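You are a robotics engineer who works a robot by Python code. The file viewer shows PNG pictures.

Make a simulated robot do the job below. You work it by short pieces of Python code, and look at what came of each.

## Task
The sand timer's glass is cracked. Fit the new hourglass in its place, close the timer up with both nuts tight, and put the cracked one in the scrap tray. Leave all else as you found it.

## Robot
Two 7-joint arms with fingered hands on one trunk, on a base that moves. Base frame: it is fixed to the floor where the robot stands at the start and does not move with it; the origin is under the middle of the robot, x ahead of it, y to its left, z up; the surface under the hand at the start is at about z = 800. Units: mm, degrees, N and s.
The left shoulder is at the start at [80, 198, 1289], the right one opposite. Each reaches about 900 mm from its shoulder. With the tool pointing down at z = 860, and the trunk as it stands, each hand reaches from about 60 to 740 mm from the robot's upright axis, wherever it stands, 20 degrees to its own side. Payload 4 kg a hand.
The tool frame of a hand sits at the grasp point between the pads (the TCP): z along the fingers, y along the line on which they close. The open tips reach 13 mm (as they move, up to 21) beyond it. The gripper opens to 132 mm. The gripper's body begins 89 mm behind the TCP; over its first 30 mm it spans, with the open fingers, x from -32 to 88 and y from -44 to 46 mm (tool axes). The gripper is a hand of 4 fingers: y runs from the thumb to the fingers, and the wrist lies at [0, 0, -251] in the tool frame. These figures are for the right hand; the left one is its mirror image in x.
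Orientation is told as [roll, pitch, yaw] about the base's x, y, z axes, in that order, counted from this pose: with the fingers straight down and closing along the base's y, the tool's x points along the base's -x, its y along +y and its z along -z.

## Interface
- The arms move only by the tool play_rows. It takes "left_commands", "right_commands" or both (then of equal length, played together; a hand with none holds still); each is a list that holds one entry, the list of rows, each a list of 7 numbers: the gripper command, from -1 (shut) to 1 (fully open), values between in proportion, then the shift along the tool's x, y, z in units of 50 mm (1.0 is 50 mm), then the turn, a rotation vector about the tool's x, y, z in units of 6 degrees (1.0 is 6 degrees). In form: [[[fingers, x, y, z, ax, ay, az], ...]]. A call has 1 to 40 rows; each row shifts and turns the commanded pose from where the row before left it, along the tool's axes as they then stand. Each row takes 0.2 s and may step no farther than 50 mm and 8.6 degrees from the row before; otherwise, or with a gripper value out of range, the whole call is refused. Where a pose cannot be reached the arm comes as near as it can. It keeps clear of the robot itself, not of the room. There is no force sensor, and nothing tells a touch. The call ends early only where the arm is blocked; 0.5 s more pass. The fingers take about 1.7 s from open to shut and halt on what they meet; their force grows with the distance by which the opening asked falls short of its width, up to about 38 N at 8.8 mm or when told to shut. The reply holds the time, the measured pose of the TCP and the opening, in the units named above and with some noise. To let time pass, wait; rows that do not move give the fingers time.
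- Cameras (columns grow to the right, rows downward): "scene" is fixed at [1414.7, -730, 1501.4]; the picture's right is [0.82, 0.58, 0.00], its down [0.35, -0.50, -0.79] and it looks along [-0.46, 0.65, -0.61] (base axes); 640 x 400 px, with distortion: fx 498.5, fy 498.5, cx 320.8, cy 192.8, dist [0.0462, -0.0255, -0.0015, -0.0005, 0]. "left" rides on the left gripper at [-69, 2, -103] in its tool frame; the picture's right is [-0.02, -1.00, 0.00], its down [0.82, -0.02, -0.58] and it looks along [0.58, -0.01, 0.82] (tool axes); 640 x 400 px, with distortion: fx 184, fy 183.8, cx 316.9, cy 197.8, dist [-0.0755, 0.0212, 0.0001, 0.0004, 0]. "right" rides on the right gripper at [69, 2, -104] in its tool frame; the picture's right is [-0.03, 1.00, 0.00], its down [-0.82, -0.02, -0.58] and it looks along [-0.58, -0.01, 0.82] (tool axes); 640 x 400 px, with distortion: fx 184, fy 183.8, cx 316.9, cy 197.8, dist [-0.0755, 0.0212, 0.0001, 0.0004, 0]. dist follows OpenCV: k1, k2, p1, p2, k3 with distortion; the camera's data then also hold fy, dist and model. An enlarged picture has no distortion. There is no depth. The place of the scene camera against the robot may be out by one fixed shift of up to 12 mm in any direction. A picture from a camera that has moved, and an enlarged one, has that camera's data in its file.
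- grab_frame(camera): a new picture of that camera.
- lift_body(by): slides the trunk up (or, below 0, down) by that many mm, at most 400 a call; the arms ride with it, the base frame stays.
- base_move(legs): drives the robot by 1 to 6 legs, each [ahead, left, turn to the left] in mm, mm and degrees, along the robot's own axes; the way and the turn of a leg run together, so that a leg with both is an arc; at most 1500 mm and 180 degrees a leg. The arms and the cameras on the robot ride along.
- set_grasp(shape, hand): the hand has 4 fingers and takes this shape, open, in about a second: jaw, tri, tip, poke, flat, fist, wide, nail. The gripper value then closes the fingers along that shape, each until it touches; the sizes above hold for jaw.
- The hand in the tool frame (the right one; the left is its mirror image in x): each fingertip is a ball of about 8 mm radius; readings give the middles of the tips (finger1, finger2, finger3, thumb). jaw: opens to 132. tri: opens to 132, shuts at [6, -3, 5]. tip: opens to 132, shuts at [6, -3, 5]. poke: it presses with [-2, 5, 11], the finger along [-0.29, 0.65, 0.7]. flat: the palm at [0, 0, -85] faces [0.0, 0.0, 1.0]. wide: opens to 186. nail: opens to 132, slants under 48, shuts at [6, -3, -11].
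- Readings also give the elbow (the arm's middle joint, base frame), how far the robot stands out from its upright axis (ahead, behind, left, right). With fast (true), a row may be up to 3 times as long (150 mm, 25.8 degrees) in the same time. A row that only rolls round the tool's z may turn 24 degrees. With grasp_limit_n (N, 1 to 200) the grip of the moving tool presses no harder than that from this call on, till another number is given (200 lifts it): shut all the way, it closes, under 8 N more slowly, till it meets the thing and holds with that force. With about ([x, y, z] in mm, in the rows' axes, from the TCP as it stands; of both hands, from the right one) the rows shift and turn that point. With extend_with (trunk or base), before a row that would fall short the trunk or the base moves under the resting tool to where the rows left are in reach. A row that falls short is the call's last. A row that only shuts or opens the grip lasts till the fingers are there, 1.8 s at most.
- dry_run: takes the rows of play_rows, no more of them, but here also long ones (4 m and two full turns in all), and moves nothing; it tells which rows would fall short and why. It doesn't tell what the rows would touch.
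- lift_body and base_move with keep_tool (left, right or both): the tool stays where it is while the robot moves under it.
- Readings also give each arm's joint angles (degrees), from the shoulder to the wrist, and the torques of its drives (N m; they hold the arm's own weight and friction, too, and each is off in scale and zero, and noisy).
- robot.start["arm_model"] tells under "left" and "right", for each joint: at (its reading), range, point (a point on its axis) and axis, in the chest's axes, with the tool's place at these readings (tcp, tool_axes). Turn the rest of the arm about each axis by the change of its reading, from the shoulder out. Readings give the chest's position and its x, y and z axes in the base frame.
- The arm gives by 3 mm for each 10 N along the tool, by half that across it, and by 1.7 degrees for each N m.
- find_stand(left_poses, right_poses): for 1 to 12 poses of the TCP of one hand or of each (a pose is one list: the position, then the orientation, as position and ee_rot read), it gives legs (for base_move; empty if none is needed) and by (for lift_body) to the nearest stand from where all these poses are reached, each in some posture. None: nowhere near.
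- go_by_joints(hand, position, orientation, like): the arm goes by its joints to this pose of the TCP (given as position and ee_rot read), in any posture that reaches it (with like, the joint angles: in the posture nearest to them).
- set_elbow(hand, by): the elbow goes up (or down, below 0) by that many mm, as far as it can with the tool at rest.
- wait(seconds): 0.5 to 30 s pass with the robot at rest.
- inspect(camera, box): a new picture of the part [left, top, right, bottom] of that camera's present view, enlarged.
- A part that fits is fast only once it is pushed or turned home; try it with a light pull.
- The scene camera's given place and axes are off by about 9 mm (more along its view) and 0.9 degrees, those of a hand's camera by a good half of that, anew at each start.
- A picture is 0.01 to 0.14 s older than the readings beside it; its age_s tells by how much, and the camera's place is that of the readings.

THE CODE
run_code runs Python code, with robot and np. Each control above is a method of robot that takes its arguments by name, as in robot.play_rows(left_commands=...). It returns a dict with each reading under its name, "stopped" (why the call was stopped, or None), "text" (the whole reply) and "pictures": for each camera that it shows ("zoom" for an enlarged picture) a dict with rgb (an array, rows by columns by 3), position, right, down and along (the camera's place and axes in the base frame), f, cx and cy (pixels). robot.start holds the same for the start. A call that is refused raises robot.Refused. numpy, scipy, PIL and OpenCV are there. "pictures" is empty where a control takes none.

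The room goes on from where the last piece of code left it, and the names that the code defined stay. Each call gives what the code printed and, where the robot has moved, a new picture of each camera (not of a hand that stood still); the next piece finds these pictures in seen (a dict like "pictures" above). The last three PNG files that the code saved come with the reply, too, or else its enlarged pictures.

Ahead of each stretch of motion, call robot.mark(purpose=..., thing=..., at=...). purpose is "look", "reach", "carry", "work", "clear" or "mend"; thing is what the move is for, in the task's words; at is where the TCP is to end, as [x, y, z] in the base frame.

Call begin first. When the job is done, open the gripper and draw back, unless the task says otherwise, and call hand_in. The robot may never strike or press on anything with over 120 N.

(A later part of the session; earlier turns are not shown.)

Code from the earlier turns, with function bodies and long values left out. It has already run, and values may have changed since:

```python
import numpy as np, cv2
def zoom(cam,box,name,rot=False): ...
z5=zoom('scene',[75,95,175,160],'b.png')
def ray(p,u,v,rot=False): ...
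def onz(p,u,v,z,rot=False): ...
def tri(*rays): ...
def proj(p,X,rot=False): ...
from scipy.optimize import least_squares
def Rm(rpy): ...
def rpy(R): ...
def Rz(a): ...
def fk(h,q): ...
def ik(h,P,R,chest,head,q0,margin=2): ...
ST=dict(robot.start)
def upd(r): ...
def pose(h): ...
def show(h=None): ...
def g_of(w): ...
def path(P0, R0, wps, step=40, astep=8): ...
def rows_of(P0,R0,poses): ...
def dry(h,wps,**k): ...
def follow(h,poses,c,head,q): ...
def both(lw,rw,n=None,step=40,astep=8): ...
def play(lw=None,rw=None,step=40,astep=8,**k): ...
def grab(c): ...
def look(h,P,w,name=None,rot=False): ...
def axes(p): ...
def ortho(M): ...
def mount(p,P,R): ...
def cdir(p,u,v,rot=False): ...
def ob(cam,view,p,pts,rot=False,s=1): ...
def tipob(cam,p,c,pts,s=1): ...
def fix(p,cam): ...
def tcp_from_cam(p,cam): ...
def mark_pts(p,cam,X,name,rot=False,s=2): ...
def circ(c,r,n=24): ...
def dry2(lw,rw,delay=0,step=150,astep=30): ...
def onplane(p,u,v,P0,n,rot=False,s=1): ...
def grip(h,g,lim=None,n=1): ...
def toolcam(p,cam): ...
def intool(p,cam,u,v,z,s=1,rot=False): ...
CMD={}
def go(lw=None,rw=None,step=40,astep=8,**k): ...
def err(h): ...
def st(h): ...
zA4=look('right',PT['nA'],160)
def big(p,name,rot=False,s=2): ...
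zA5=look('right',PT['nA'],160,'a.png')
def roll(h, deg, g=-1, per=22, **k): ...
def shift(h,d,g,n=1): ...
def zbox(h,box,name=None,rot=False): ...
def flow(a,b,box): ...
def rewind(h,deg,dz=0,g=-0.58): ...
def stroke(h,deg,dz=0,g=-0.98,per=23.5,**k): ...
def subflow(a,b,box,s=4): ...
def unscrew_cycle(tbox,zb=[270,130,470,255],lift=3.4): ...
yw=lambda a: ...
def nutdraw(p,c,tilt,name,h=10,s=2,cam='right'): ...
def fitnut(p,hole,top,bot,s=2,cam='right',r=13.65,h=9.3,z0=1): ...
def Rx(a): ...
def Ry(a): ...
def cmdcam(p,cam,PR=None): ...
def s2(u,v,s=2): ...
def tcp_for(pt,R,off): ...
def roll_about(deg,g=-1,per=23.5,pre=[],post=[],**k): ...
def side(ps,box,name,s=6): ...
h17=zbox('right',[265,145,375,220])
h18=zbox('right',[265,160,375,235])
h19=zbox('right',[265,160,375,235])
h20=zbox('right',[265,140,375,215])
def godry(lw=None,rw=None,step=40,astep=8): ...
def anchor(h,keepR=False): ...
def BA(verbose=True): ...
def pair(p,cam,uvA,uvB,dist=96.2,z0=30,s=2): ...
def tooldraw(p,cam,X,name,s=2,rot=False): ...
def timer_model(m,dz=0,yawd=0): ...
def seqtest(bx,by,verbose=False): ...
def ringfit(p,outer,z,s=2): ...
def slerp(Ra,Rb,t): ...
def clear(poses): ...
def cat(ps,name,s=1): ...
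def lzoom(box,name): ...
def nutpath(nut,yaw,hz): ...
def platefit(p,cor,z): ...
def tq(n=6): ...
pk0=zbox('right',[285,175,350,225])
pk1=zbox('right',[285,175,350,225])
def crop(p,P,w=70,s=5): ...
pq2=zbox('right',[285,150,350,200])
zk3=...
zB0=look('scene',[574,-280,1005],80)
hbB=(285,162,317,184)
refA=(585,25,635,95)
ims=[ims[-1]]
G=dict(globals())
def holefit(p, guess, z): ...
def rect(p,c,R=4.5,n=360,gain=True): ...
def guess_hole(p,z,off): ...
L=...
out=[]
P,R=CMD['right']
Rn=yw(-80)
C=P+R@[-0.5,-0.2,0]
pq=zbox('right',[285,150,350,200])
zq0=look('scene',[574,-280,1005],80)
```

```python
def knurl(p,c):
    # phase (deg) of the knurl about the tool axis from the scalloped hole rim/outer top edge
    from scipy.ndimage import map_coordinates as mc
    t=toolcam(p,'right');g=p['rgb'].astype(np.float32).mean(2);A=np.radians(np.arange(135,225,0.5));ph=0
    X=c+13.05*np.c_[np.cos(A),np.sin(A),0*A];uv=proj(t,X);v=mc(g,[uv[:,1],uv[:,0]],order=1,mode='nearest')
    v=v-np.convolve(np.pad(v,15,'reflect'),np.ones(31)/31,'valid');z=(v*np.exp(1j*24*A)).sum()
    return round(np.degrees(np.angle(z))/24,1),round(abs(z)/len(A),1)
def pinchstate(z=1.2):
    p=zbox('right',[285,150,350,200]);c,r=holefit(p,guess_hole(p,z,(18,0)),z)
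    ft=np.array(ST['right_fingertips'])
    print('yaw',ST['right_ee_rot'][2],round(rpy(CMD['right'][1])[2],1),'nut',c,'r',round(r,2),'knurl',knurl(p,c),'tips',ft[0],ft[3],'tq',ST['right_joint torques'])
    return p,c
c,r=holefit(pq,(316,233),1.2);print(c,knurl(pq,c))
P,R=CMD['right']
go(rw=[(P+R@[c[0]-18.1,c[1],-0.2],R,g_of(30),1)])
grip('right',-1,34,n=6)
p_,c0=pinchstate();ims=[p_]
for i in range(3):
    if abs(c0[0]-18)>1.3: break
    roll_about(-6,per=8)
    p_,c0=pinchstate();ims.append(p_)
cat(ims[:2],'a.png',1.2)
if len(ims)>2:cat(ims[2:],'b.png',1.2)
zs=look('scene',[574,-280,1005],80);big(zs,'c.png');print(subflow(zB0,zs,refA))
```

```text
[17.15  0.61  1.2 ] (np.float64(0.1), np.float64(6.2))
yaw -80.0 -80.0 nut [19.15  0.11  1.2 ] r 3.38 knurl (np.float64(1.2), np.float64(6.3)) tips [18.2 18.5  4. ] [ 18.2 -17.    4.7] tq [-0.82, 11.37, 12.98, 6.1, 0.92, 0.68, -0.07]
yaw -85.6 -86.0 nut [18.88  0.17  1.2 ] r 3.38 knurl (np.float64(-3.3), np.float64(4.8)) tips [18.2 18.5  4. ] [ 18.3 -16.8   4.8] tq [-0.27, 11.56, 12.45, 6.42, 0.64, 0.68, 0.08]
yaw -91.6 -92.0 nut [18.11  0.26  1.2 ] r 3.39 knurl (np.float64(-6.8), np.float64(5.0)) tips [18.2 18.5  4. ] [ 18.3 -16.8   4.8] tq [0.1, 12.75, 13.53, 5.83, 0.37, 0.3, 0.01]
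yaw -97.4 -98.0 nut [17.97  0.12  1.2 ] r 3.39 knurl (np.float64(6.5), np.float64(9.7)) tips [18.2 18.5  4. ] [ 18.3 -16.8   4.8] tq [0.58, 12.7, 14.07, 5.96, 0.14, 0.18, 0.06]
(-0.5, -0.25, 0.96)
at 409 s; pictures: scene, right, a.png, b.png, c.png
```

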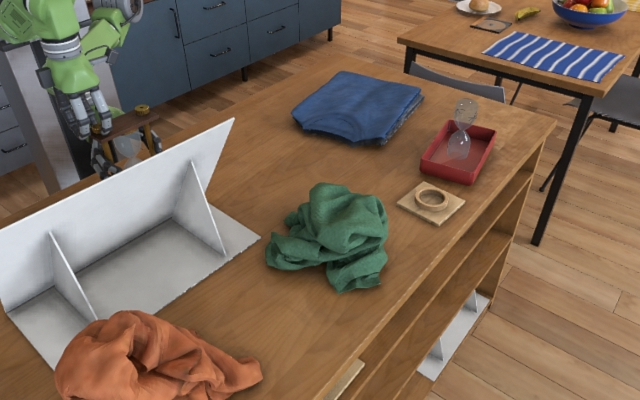

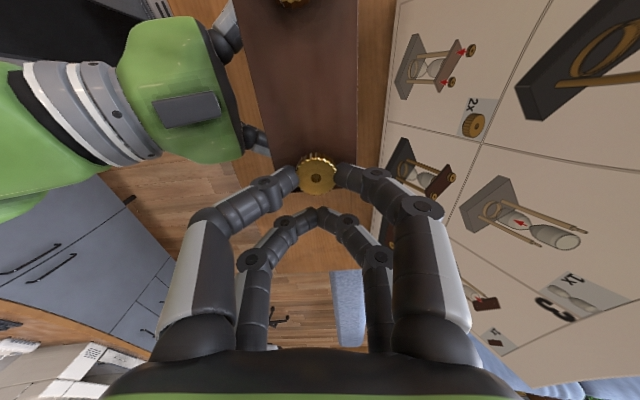

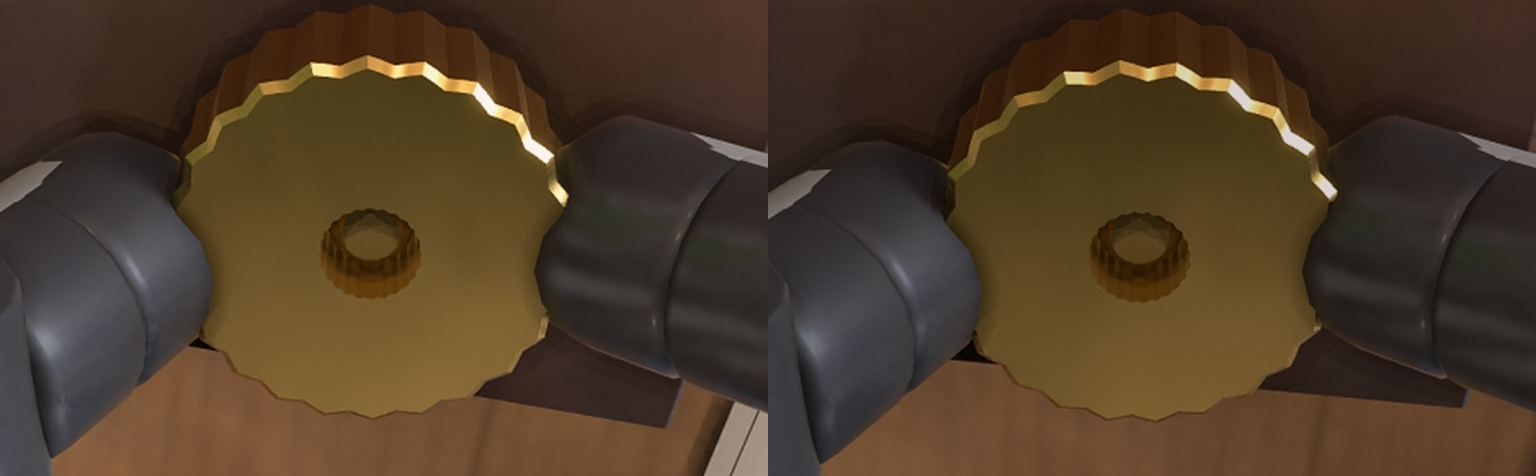

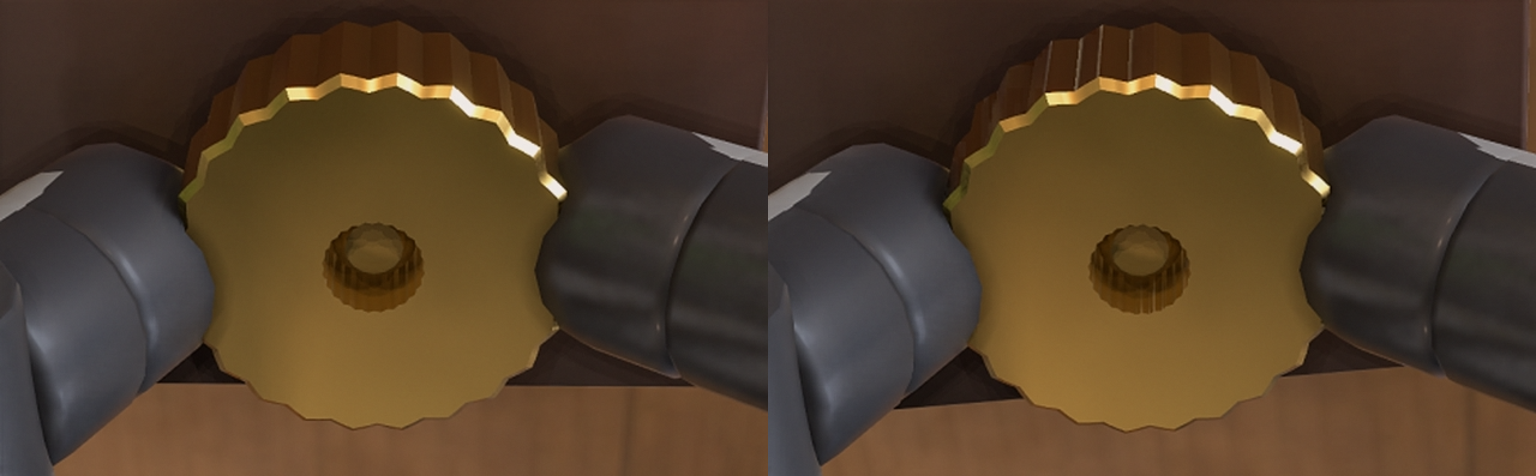

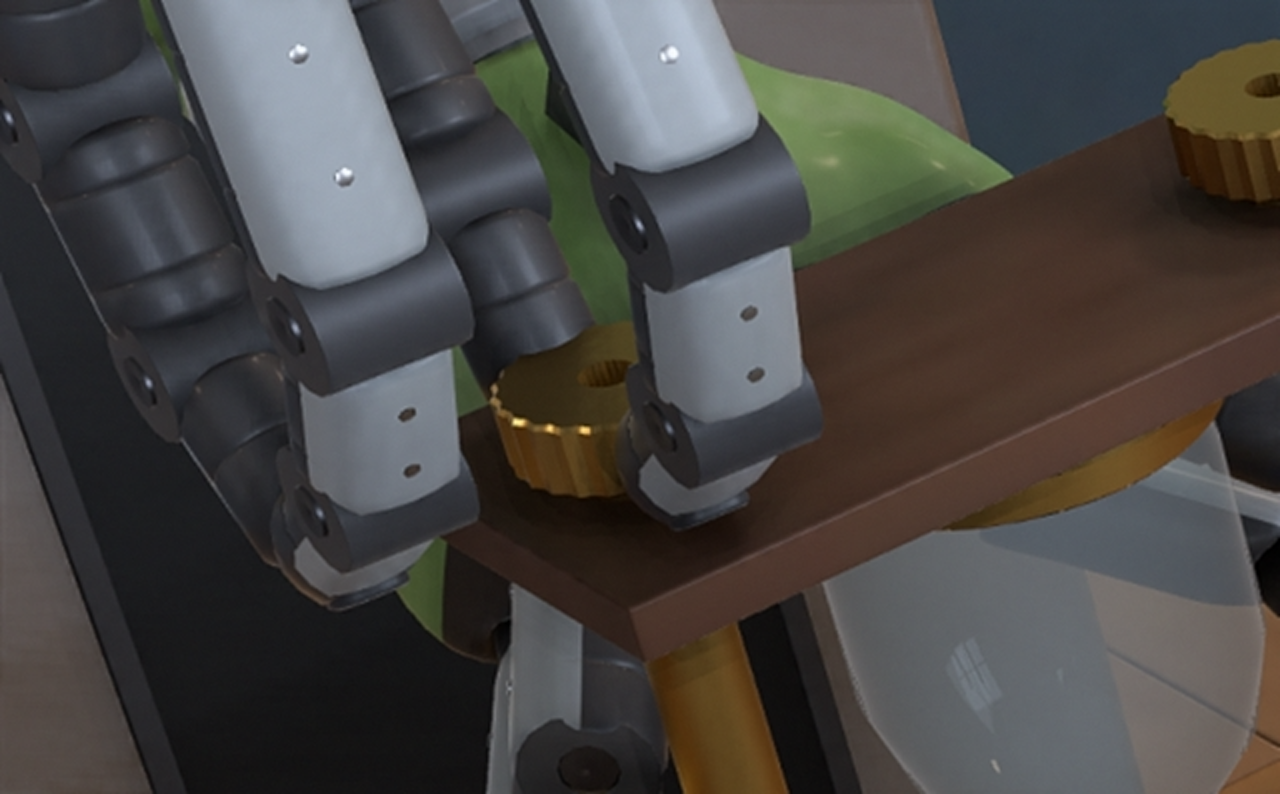

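```python
ims=[ims[-1]]
for i in range(4):
    if abs(c0[0]-18)>1.4: break
    roll_about(-8,per=8)
    p_,c0=pinchstate();ims.append(p_)
cat(ims[1:3],'a.png',1.2)
if len(ims)>3:cat(ims[3:],'b.png',1.2)
zs=look('scene',[574,-280,1005],80);big(zs,'c.png');print(subflow(zB0,zs,refA),ST['right_joint angles'])
```

```text
yaw -105.4 -106.0 nut [17.88  0.11  1.2 ] r 3.39 knurl (np.float64(5.4), np.float64(10.2)) tips [18.2 18.5  4. ] [ 18.3 -16.8   4.8] tq [0.91, 13.03, 13.22, 6.19, 0.3, 0.15, 0.15]
yaw -113.5 -114.0 nut [17.74 -0.13  1.2 ] r 3.4 knurl (np.float64(4.3), np.float64(14.2)) tips [18.2 18.5  4. ] [ 18.2 -17.5   4.4] tq [0.44, 12.4, 13.63, 5.91, 0.13, 0.15, 0.19]
yaw -121.4 -122.0 nut [17.75 -0.14  1.2 ] r 3.39 knurl (np.float64(3.0), np.float64(16.5)) tips [18.2 18.5  4. ] [ 16.5 -18.8   4.2] tq [0.36, 11.93, 12.83, 5.85, 0.12, 0.27, 0.24]
yaw -129.3 -130.0 nut [17.96 -0.33  1.2 ] r 3.39 knurl (np.float64(1.5), np.float64(14.9)) tips [18.2 18.5  4. ] [ 16.5 -18.8   4.2] tq [0.92, 12.47, 13.64, 5.8, -0.3, -0.29, 0.33]
(-0.75, -0.25, 0.97) [7.8, -12.7, 55.5, 75.5, 104.5, 164.9, 135.9]
at 412 s; pictures: scene, right, a.png, b.png, c.png
```

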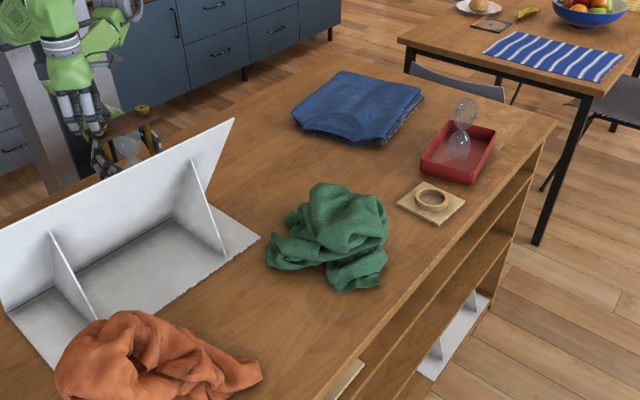

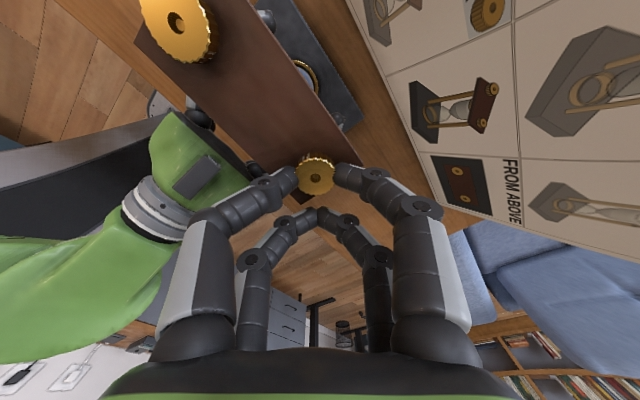

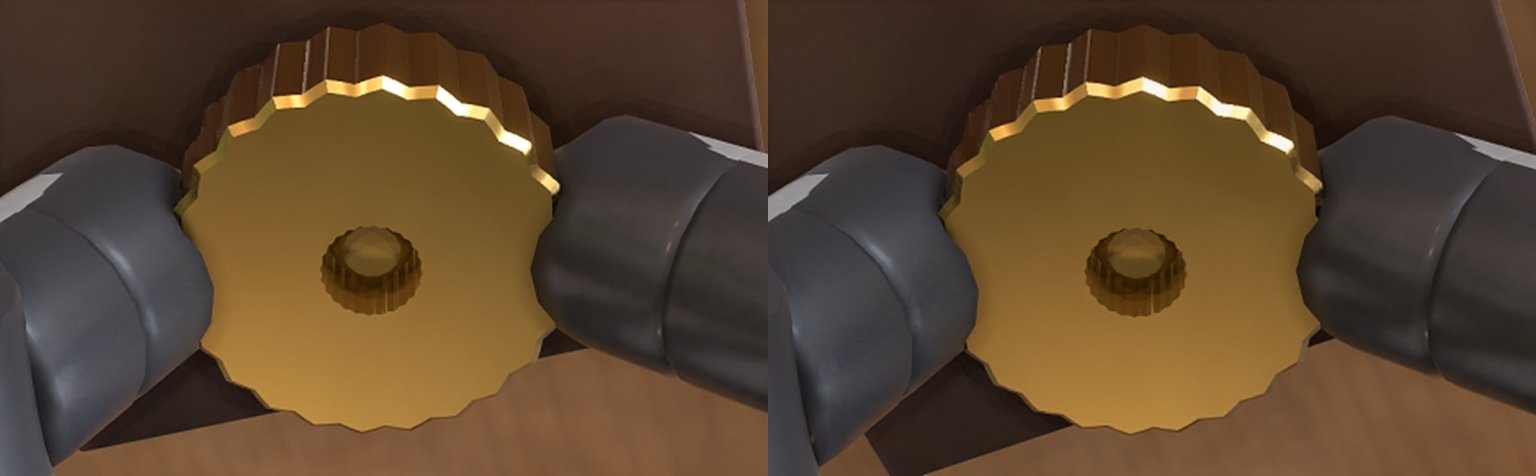

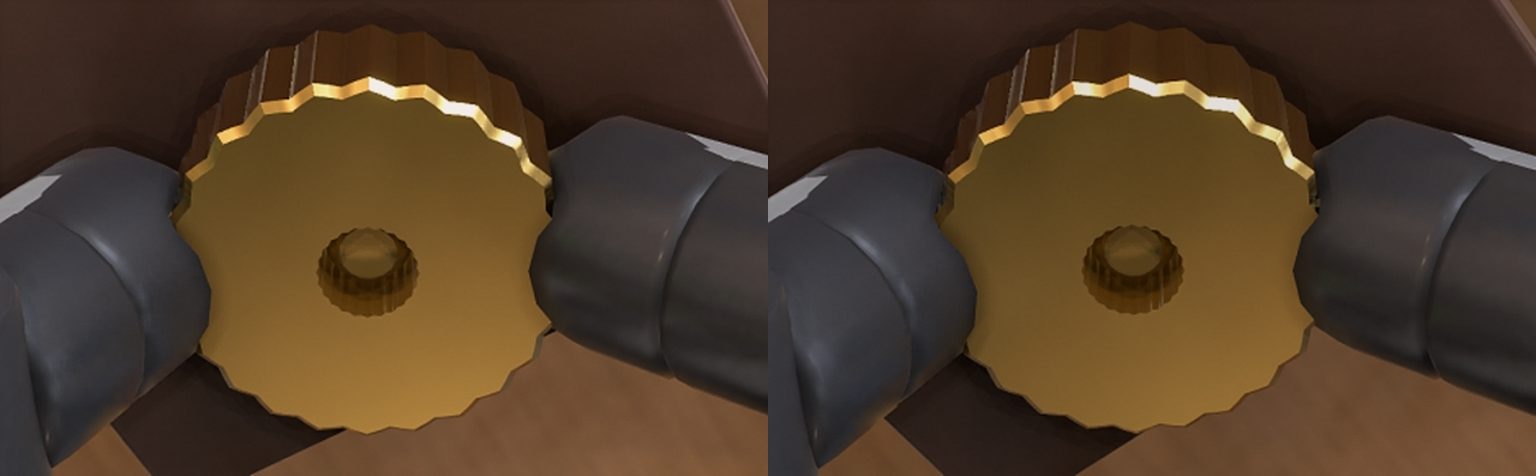

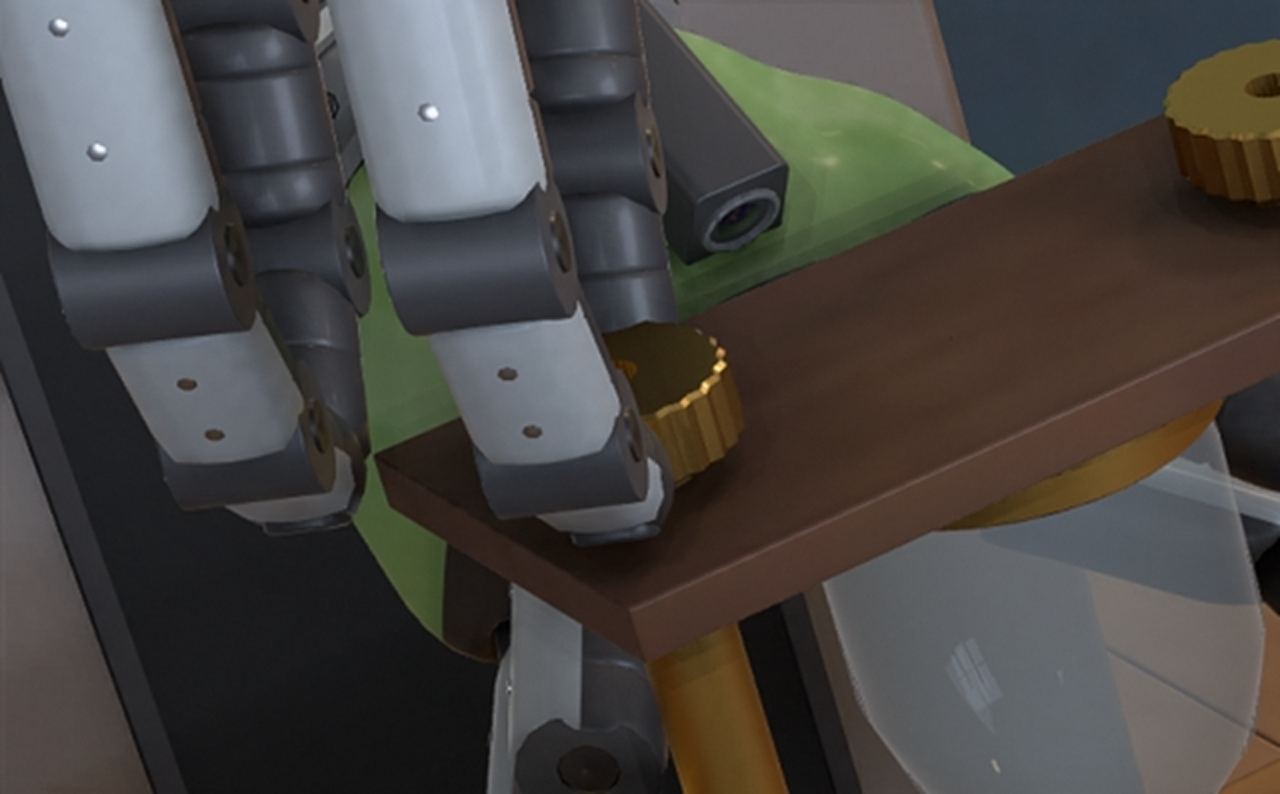

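```python
from scipy.ndimage import map_coordinates as mc, gaussian_filter
def depth(p,z,gs=None,off=(0,0),d0=2.75,blur_mm=0.14):
    if gs is None: gs=guess_hole(p,z,off)
    c,r=holefit(p,gs,z);t=toolcam(p,'right');dd=c-t['position'];pxmm=p['f']/np.linalg.norm(dd)
    s=np.sqrt(max((blur_mm*pxmm)**2-0.6**2,0.01))
    g=gaussian_filter((p['rgb'].astype(np.float32).mean(2)),s)
    def edge(cc,rad,angs,span):
        out=[]
        for a in angs:
            rs=np.linspace(rad-span,rad+span,81);X=cc+np.outer(rs,[np.cos(a),np.sin(a),0]);uv=proj(t,X)
            out.append(mc(g,[uv[:,1],uv[:,0]],order=3))
        v=np.mean(out,0);gr=np.abs(np.gradient(v));i=gr[10:-10].argmax()+10;w=np.clip(gr[i-10:i+11]-.5*gr[i],0,None)
        return (rs[i-10:i+11]*w).sum()/w.sum()
    a0=np.arctan2(dd[1],dd[0]);e=np.array([np.cos(a0),np.sin(a0),0])
    # rim: far arc and two near-side arcs which are free of the stud flat
    rf=edge(c,3.36,a0+np.radians(np.arange(-45,45,1.)),.8)
    rn=edge(c,3.36,a0+np.pi+np.radians(np.r_[np.arange(-75,-45,1.),np.arange(45,75,1.)]),.8)
    c=c+e*(rf-rn)/(0.9+0.5)
    d=d0
    for it in range(3):
        re=edge(c+[0,0,d],2.0,a0+np.radians(np.arange(-30,30,2.)),.7)
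        d-=(re-2.0)/(np.linalg.norm(dd[:2])/dd[2])
    return round(float(d),3),round(float(rf),3),round(float(rn),3)
for nm,p_,z,gs,off in [('B start h17',h17,19,(300,217),None),('A start zA4',zA4,1,None,(0.9,0)),('A start zA5',zA5,1,(327,234),None),('B after 1 stroke h18',h18,1.5,(299,218),None),
        ('A pk0',pk0,1.3,(313,208),None),('A pk1 +5',pk1,1.2,(311,217),None),('A pq2 +12',pq2,0.3,(315,248),None),('B pq',pq,1.2,(316,233),None),('B +15',ims[1],1.2,None,(18,0)),('B +35',ims[-1],1.2,None,(18,0))]:
    try: print(nm,depth(p_,z,gs,off,d0=3.6 if 'h18' in nm else 2.75))
    except Exception as e: print(nm,e)
```

```text
B start h17 (2.749, 3.37, 3.34)
A start zA4 (2.948, 3.362, 3.341)
A start zA5 (2.924, 3.361, 3.347)
B after 1 stroke h18 (3.737, 3.382, 3.376)
A pk0 (2.899, 3.379, 3.364)
A pk1 +5 (2.912, 3.417, 3.401)
A pq2 +12 (2.884, 3.409, 3.396)
B pq (2.882, 3.405, 3.388)
B +15 (2.857, 3.418, 3.392)
B +35 (2.848, 3.421, 3.395)
at 412 s; pictures: none, as the robot has not moved
```

```python
robot.mark(purpose='clear',thing='second nut',at=list(CMD['right'][0]+[0,0,24]))
grip('right',g_of(38))
P,R=CMD['right'];B_=P+R@[18,-0.3,0];A_=B_+[5.7,96.0,0];Rn=yw(-74)
T=tcp_for(A_+[0,0,0.6],Rn,[18,0,0]);print(B_,A_)
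robot.mark(purpose='reach',thing='first nut',at=[float(v) for v in T])
WR=[(P+[0,0,24],R,g_of(38),2),((P+T)/2+[0,0,28],yw(-100),g_of(38)),(T+[0,0,22],Rn,g_of(38)),(T,Rn,g_of(36),3)]
if godry(rw=WR):
    go(rw=WR)
    print(pose('right')[0],ST['right_joint torques'],ST['right_fingertips'])
    pq=zbox('right',[285,150,350,200]);nutdraw(pq,[18,0,1.8],[0,0,0],'a.png',h=9.3)
    zq0=look('scene',[574,-280,1005],80);big(zq0,'b.png');print(subflow(zB0,zq0,hbB))
```

```text
[ 571.53 -293.13 1008.9 ] [ 577.23 -197.13 1008.9 ]
13 ok
[ 583.2 -214.8 1007.3] [-0.33, 11.05, 11.79, 5.49, 0.22, 0.02, -0.08] [[18.6, 25.7, 4.6], [-18.1, 25.4, 4.7], [-18.2, -25.1, 5.9], [17.7, -26.3, 4.9]]
(3.5, 14.25, 0.99)
at 416 s; pictures: scene, right, a.png, b.png
```

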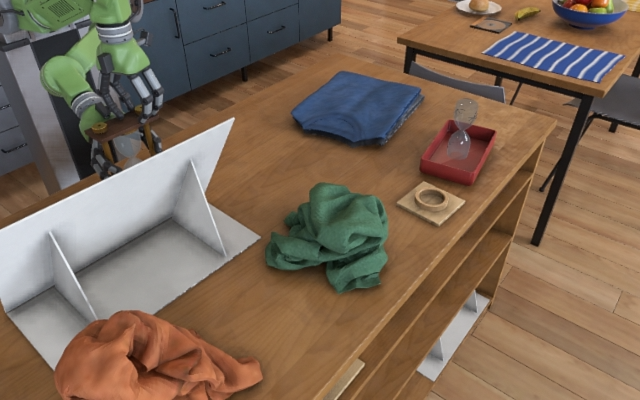

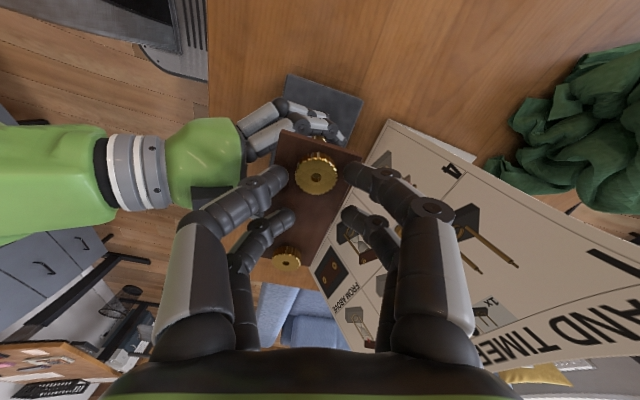

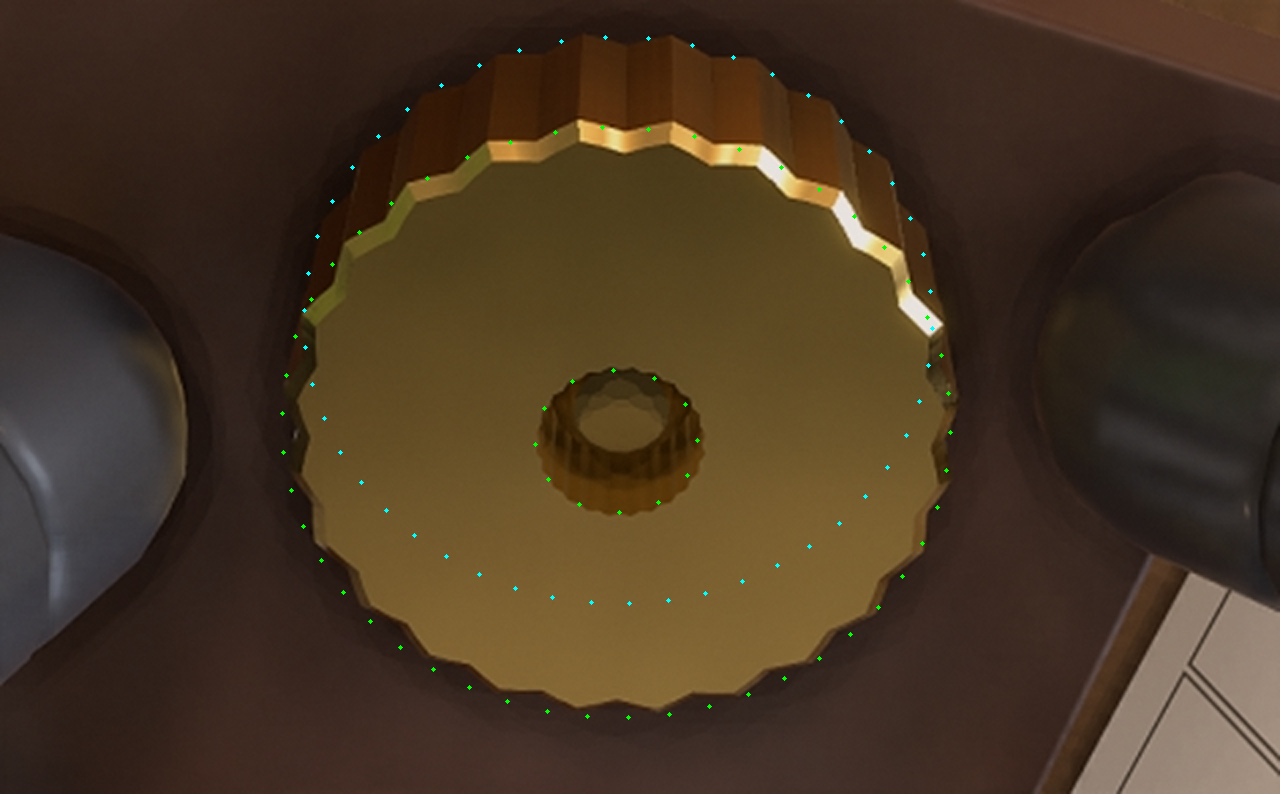

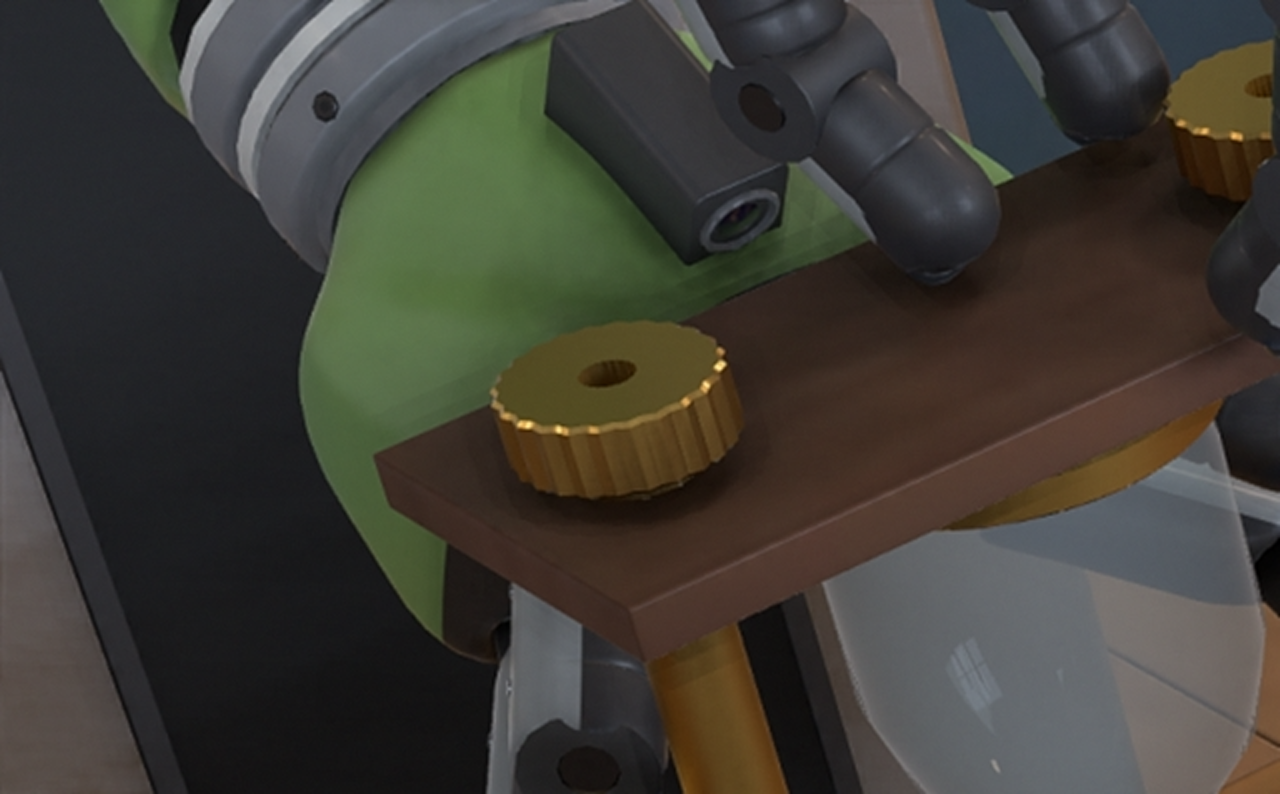

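```python
robot.mark(purpose='work',thing='first nut',at=[float(v) for v in CMD['right'][0]])
c,r=holefit(pq,(310,220),1.8);print(c,knurl(pq,c))
grip('right',-1,34,n=6)
p_,c0=pinchstate(1.6);ims=[p_]
for i in range(6):
    if abs(c0[0]-18)>1.4 or (i>0 and ST['right_joint torques'][6]>=0.3): break
    roll_about(-8,per=8)
    p_,c0=pinchstate(1.6);ims.append(p_)
cat([ims[0],ims[-1]],'a.png',1.2)
zs=look('scene',[578,-205,1012],80);big(zs,'c.png');print(subflow(zk3,zs,(40,330,100,390)))
```

```text
[17.98  0.18  1.8 ] (np.float64(-4.9), np.float64(13.7))
yaw -74.2 -74.0 nut [16.91  0.55  1.6 ] r 3.4 knurl (np.float64(-5.5), np.float64(18.9)) tips [17.6 19.   5. ] [ 17.6 -17.5   5.4] tq [0.34, 12.29, 13.5, 6.03, 0.24, -0.18, -0.05]
yaw -81.6 -82.0 nut [16.97  0.43  1.6 ] r 3.24 knurl (np.float64(3.1), np.float64(3.4)) tips [17.9 17.2  4.7] [ 17.2 -17.    4.5] tq [1.61, 12.85, 13.47, 6.89, -0.38, -0.31, 0.21]
yaw -89.8 -90.0 nut [16.82  0.5   1.6 ] r 3.3 knurl (np.float64(2.4), np.float64(12.2)) tips [17.6 18.6  4.2] [ 17.2 -17.    4.5] tq [1.43, 12.37, 14.31, 6.34, -0.36, -0.09, 0.09]
yaw -97.6 -98.0 nut [16.83  0.66  1.6 ] r 3.36 knurl (np.float64(1.8), np.float64(22.0)) tips [17.8 18.9  5.3] [ 17.2 -17.    4.5] tq [1.33, 12.05, 13.28, 6.11, -0.27, 0.03, 0.15]
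yaw -105.8 -106.0 nut [17.06  0.66  1.6 ] r 3.4 knurl (np.float64(3.0), np.float64(25.4)) tips [17.8 18.9  5.3] [ 18.5 -17.    3.8] tq [1.16, 12.14, 13.18, 5.76, -0.06, 0.04, 0.09]
yaw -113.5 -114.0 nut [17.21  0.68  1.6 ] r 3.4 knurl (np.float64(2.0), np.float64(25.3)) tips [18.6 18.3  5.1] [ 18.5 -17.    3.8] tq [0.82, 12.09, 13.54, 6.02, -0.34, 0.0, 0.16]
yaw -121.4 -122.0 nut [17.04  0.53  1.6 ] r 3.4 knurl (np.float64(0.9), np.float64(26.0)) tips [18.5 18.2  4. ] [ 18.5 -17.    3.8] tq [1.23, 11.77, 12.23, 5.22, -0.04, 0.0, 0.21]
(30.0, -7.25, 0.33)
at 423 s; pictures: scene, right, a.png, c.png
```

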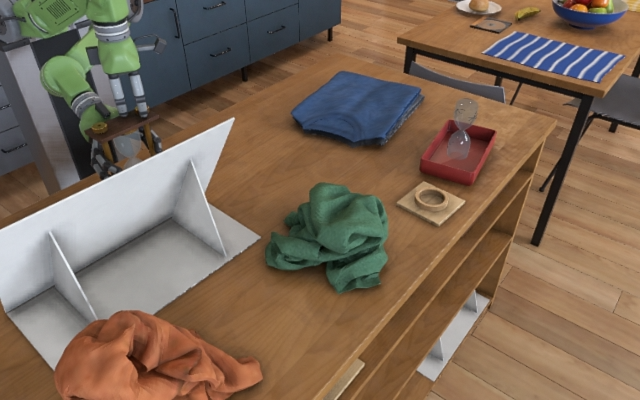

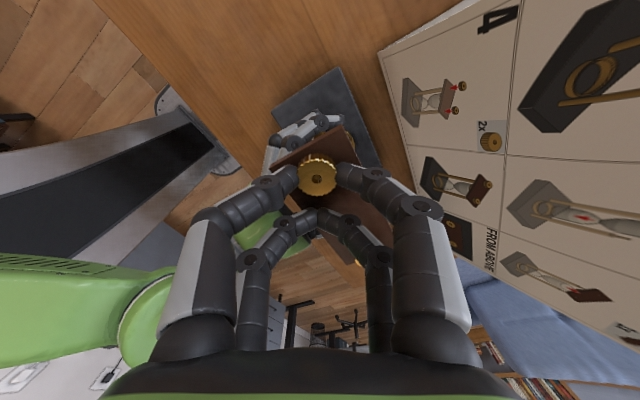

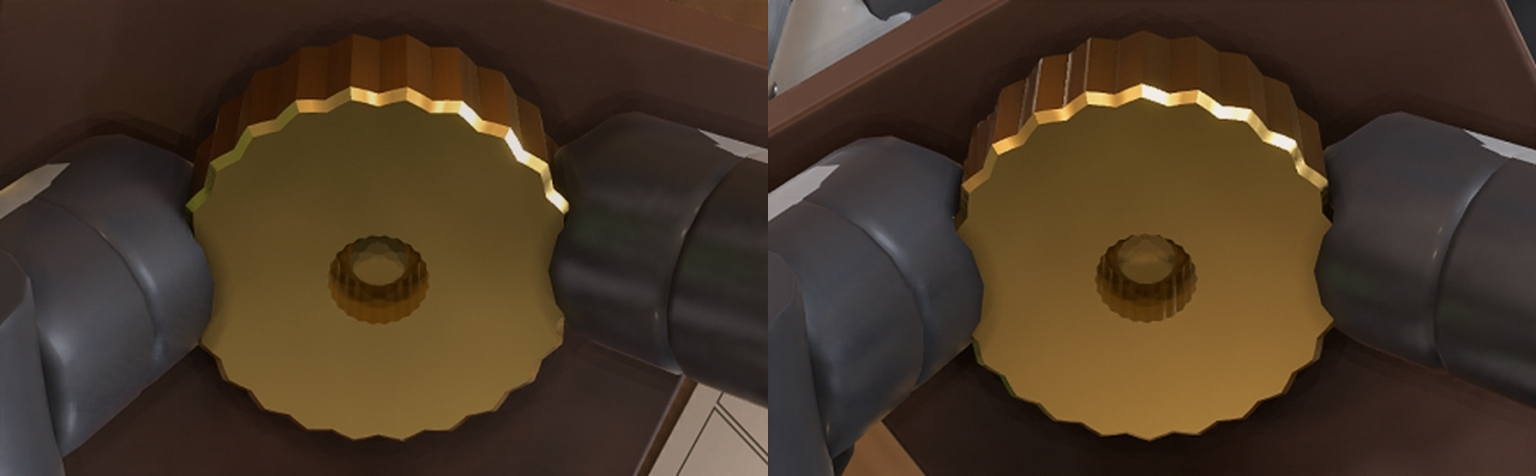

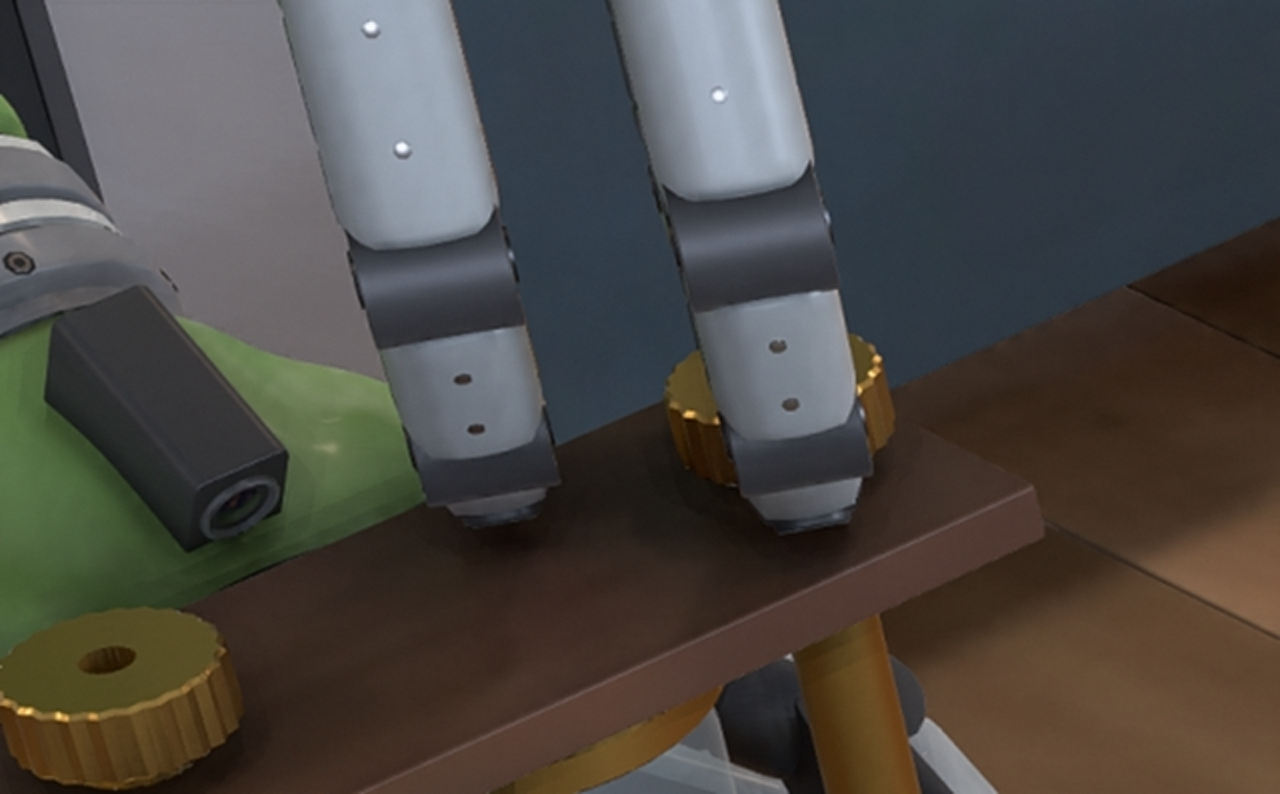

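```python
print(ST['right_joint angles'],ST["right joints allow a turn about the tool's z of"])
for i in range(3):
    if abs(c0[0]-18)>1.6 or ST['right_joint torques'][6]>=0.3 or ST['right_joint angles'][6]>162: break
    r=roll_about(-8,per=8)
    p_,c0=pinchstate(1.6);ims.append(p_);print(ST['right_joint angles'])
    if r['stopped']:break
cat([ims[-2],ims[-1]],'a.png',1.2)
print([depth(q,1.6,None,(17,0.5))[0] for q in ims])
```

```text
[-6.2, -11.8, 56.0, 73.5, 106.0, 163.3, 143.6] [20.0, -340.0]
yaw -129.5 -130.0 nut [17.12  0.61  1.6 ] r 3.41 knurl (np.float64(0.0), np.float64(19.0)) tips [18.5 18.2  4. ] [ 18.5 -17.    3.8] tq [1.34, 11.21, 11.92, 5.11, -0.07, 0.11, 0.2]
[-6.3, -11.7, 54.5, 75.5, 104.9, 164.9, 150.4]
yaw -137.4 -138.0 nut [17.53  0.51  1.6 ] r 3.39 knurl (np.float64(-1.2), np.float64(21.2)) tips [18.5 18.2  4. ] [ 18.3 -16.3   5.3] tq [2.17, 11.43, 13.27, 6.3, -0.53, -0.24, 0.34]
[-6.7, -12.4, 55.7, 74.9, 104.7, 164.8, 158.7]
[2.852, 2.877, 2.854, 2.863, 2.864, 2.848, 2.86, 2.803, 2.813]
at 424 s; pictures: scene, right, a.png
```

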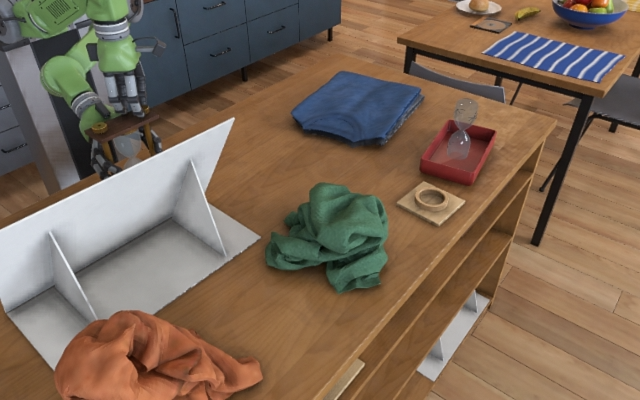

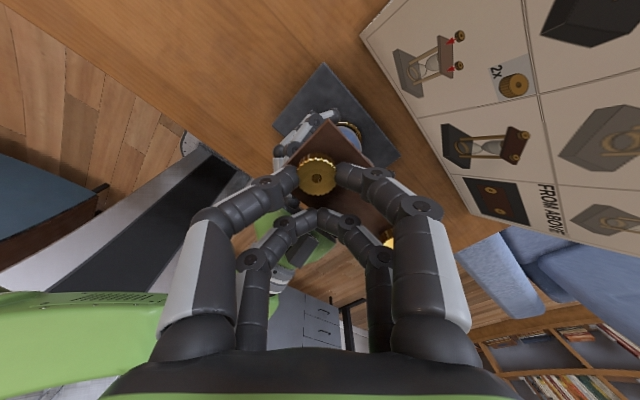

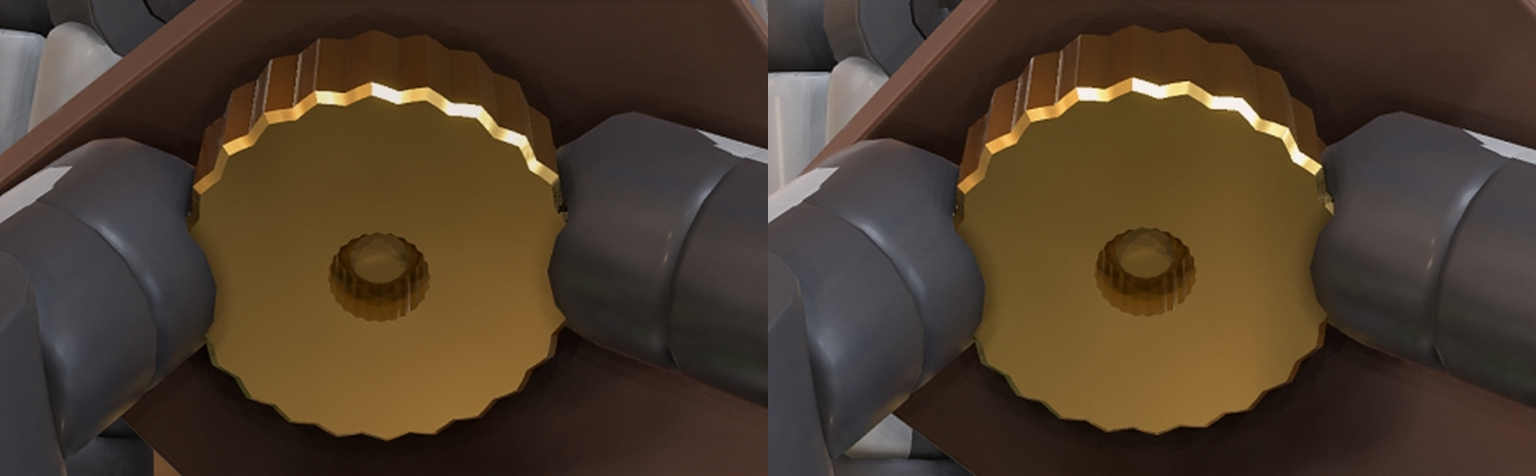

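```python
robot.mark(purpose='clear',thing='sand timer',at=[490,-400,1100])
grip('right',g_of(40))
P,R=CMD['right'];Pl,Rl=CMD['left']
WR=[(P+[0,0,35],R,g_of(40),2),(P+[-25,-60,80],yw(-112),0.3),((500,-400,1100),yw(-70),1)]
WL=[(Pl,Rl,1,4),(Pl+[-90,4.9,8],Rl,1,3),((450,-190,935),Rl,1,2)]
if godry(lw=WL,rw=WR):
    go(lw=WL,rw=WR)
print(pose('left')[0],pose('right')[0],ST['left_opening'],ST['right_opening'])
zf=look('scene',[576,-244,995],100);cat([z5,zf],'a.png',1.2)
big(grab('left'),'l.png');big(grab('scene'),'s.png')
```

```text
12 ['right hand would fall short: row 6, 7, 8, 10, 12 (row 6: joint 3, 6 at its end (1 is at the shoulder); short by 6.0 mm and 2.0 degrees; no clear posture reaches the last pose from here; it does with the base 0.0 mm ahead and 100.0 to the left; it does with the tool turned by [5.0, -14.0, 0.0] degrees about the base axes; with extend_with the robot looks for a place from which the rows are in reach)', 'left fingertips at the last pose, as now bent (base frame): [[442.0, -249.0, 915.0], [462.0, -242.0, 946.0], [467.0, -145.0, 946.0], [448.0, -133.0, 915.0]]']
[ 585.5 -244.5  898.4] [ 565.1 -208.6 1007.8] 87.9 41.2
at 426 s; pictures: scene, right, a.png, l.png, s.png
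```

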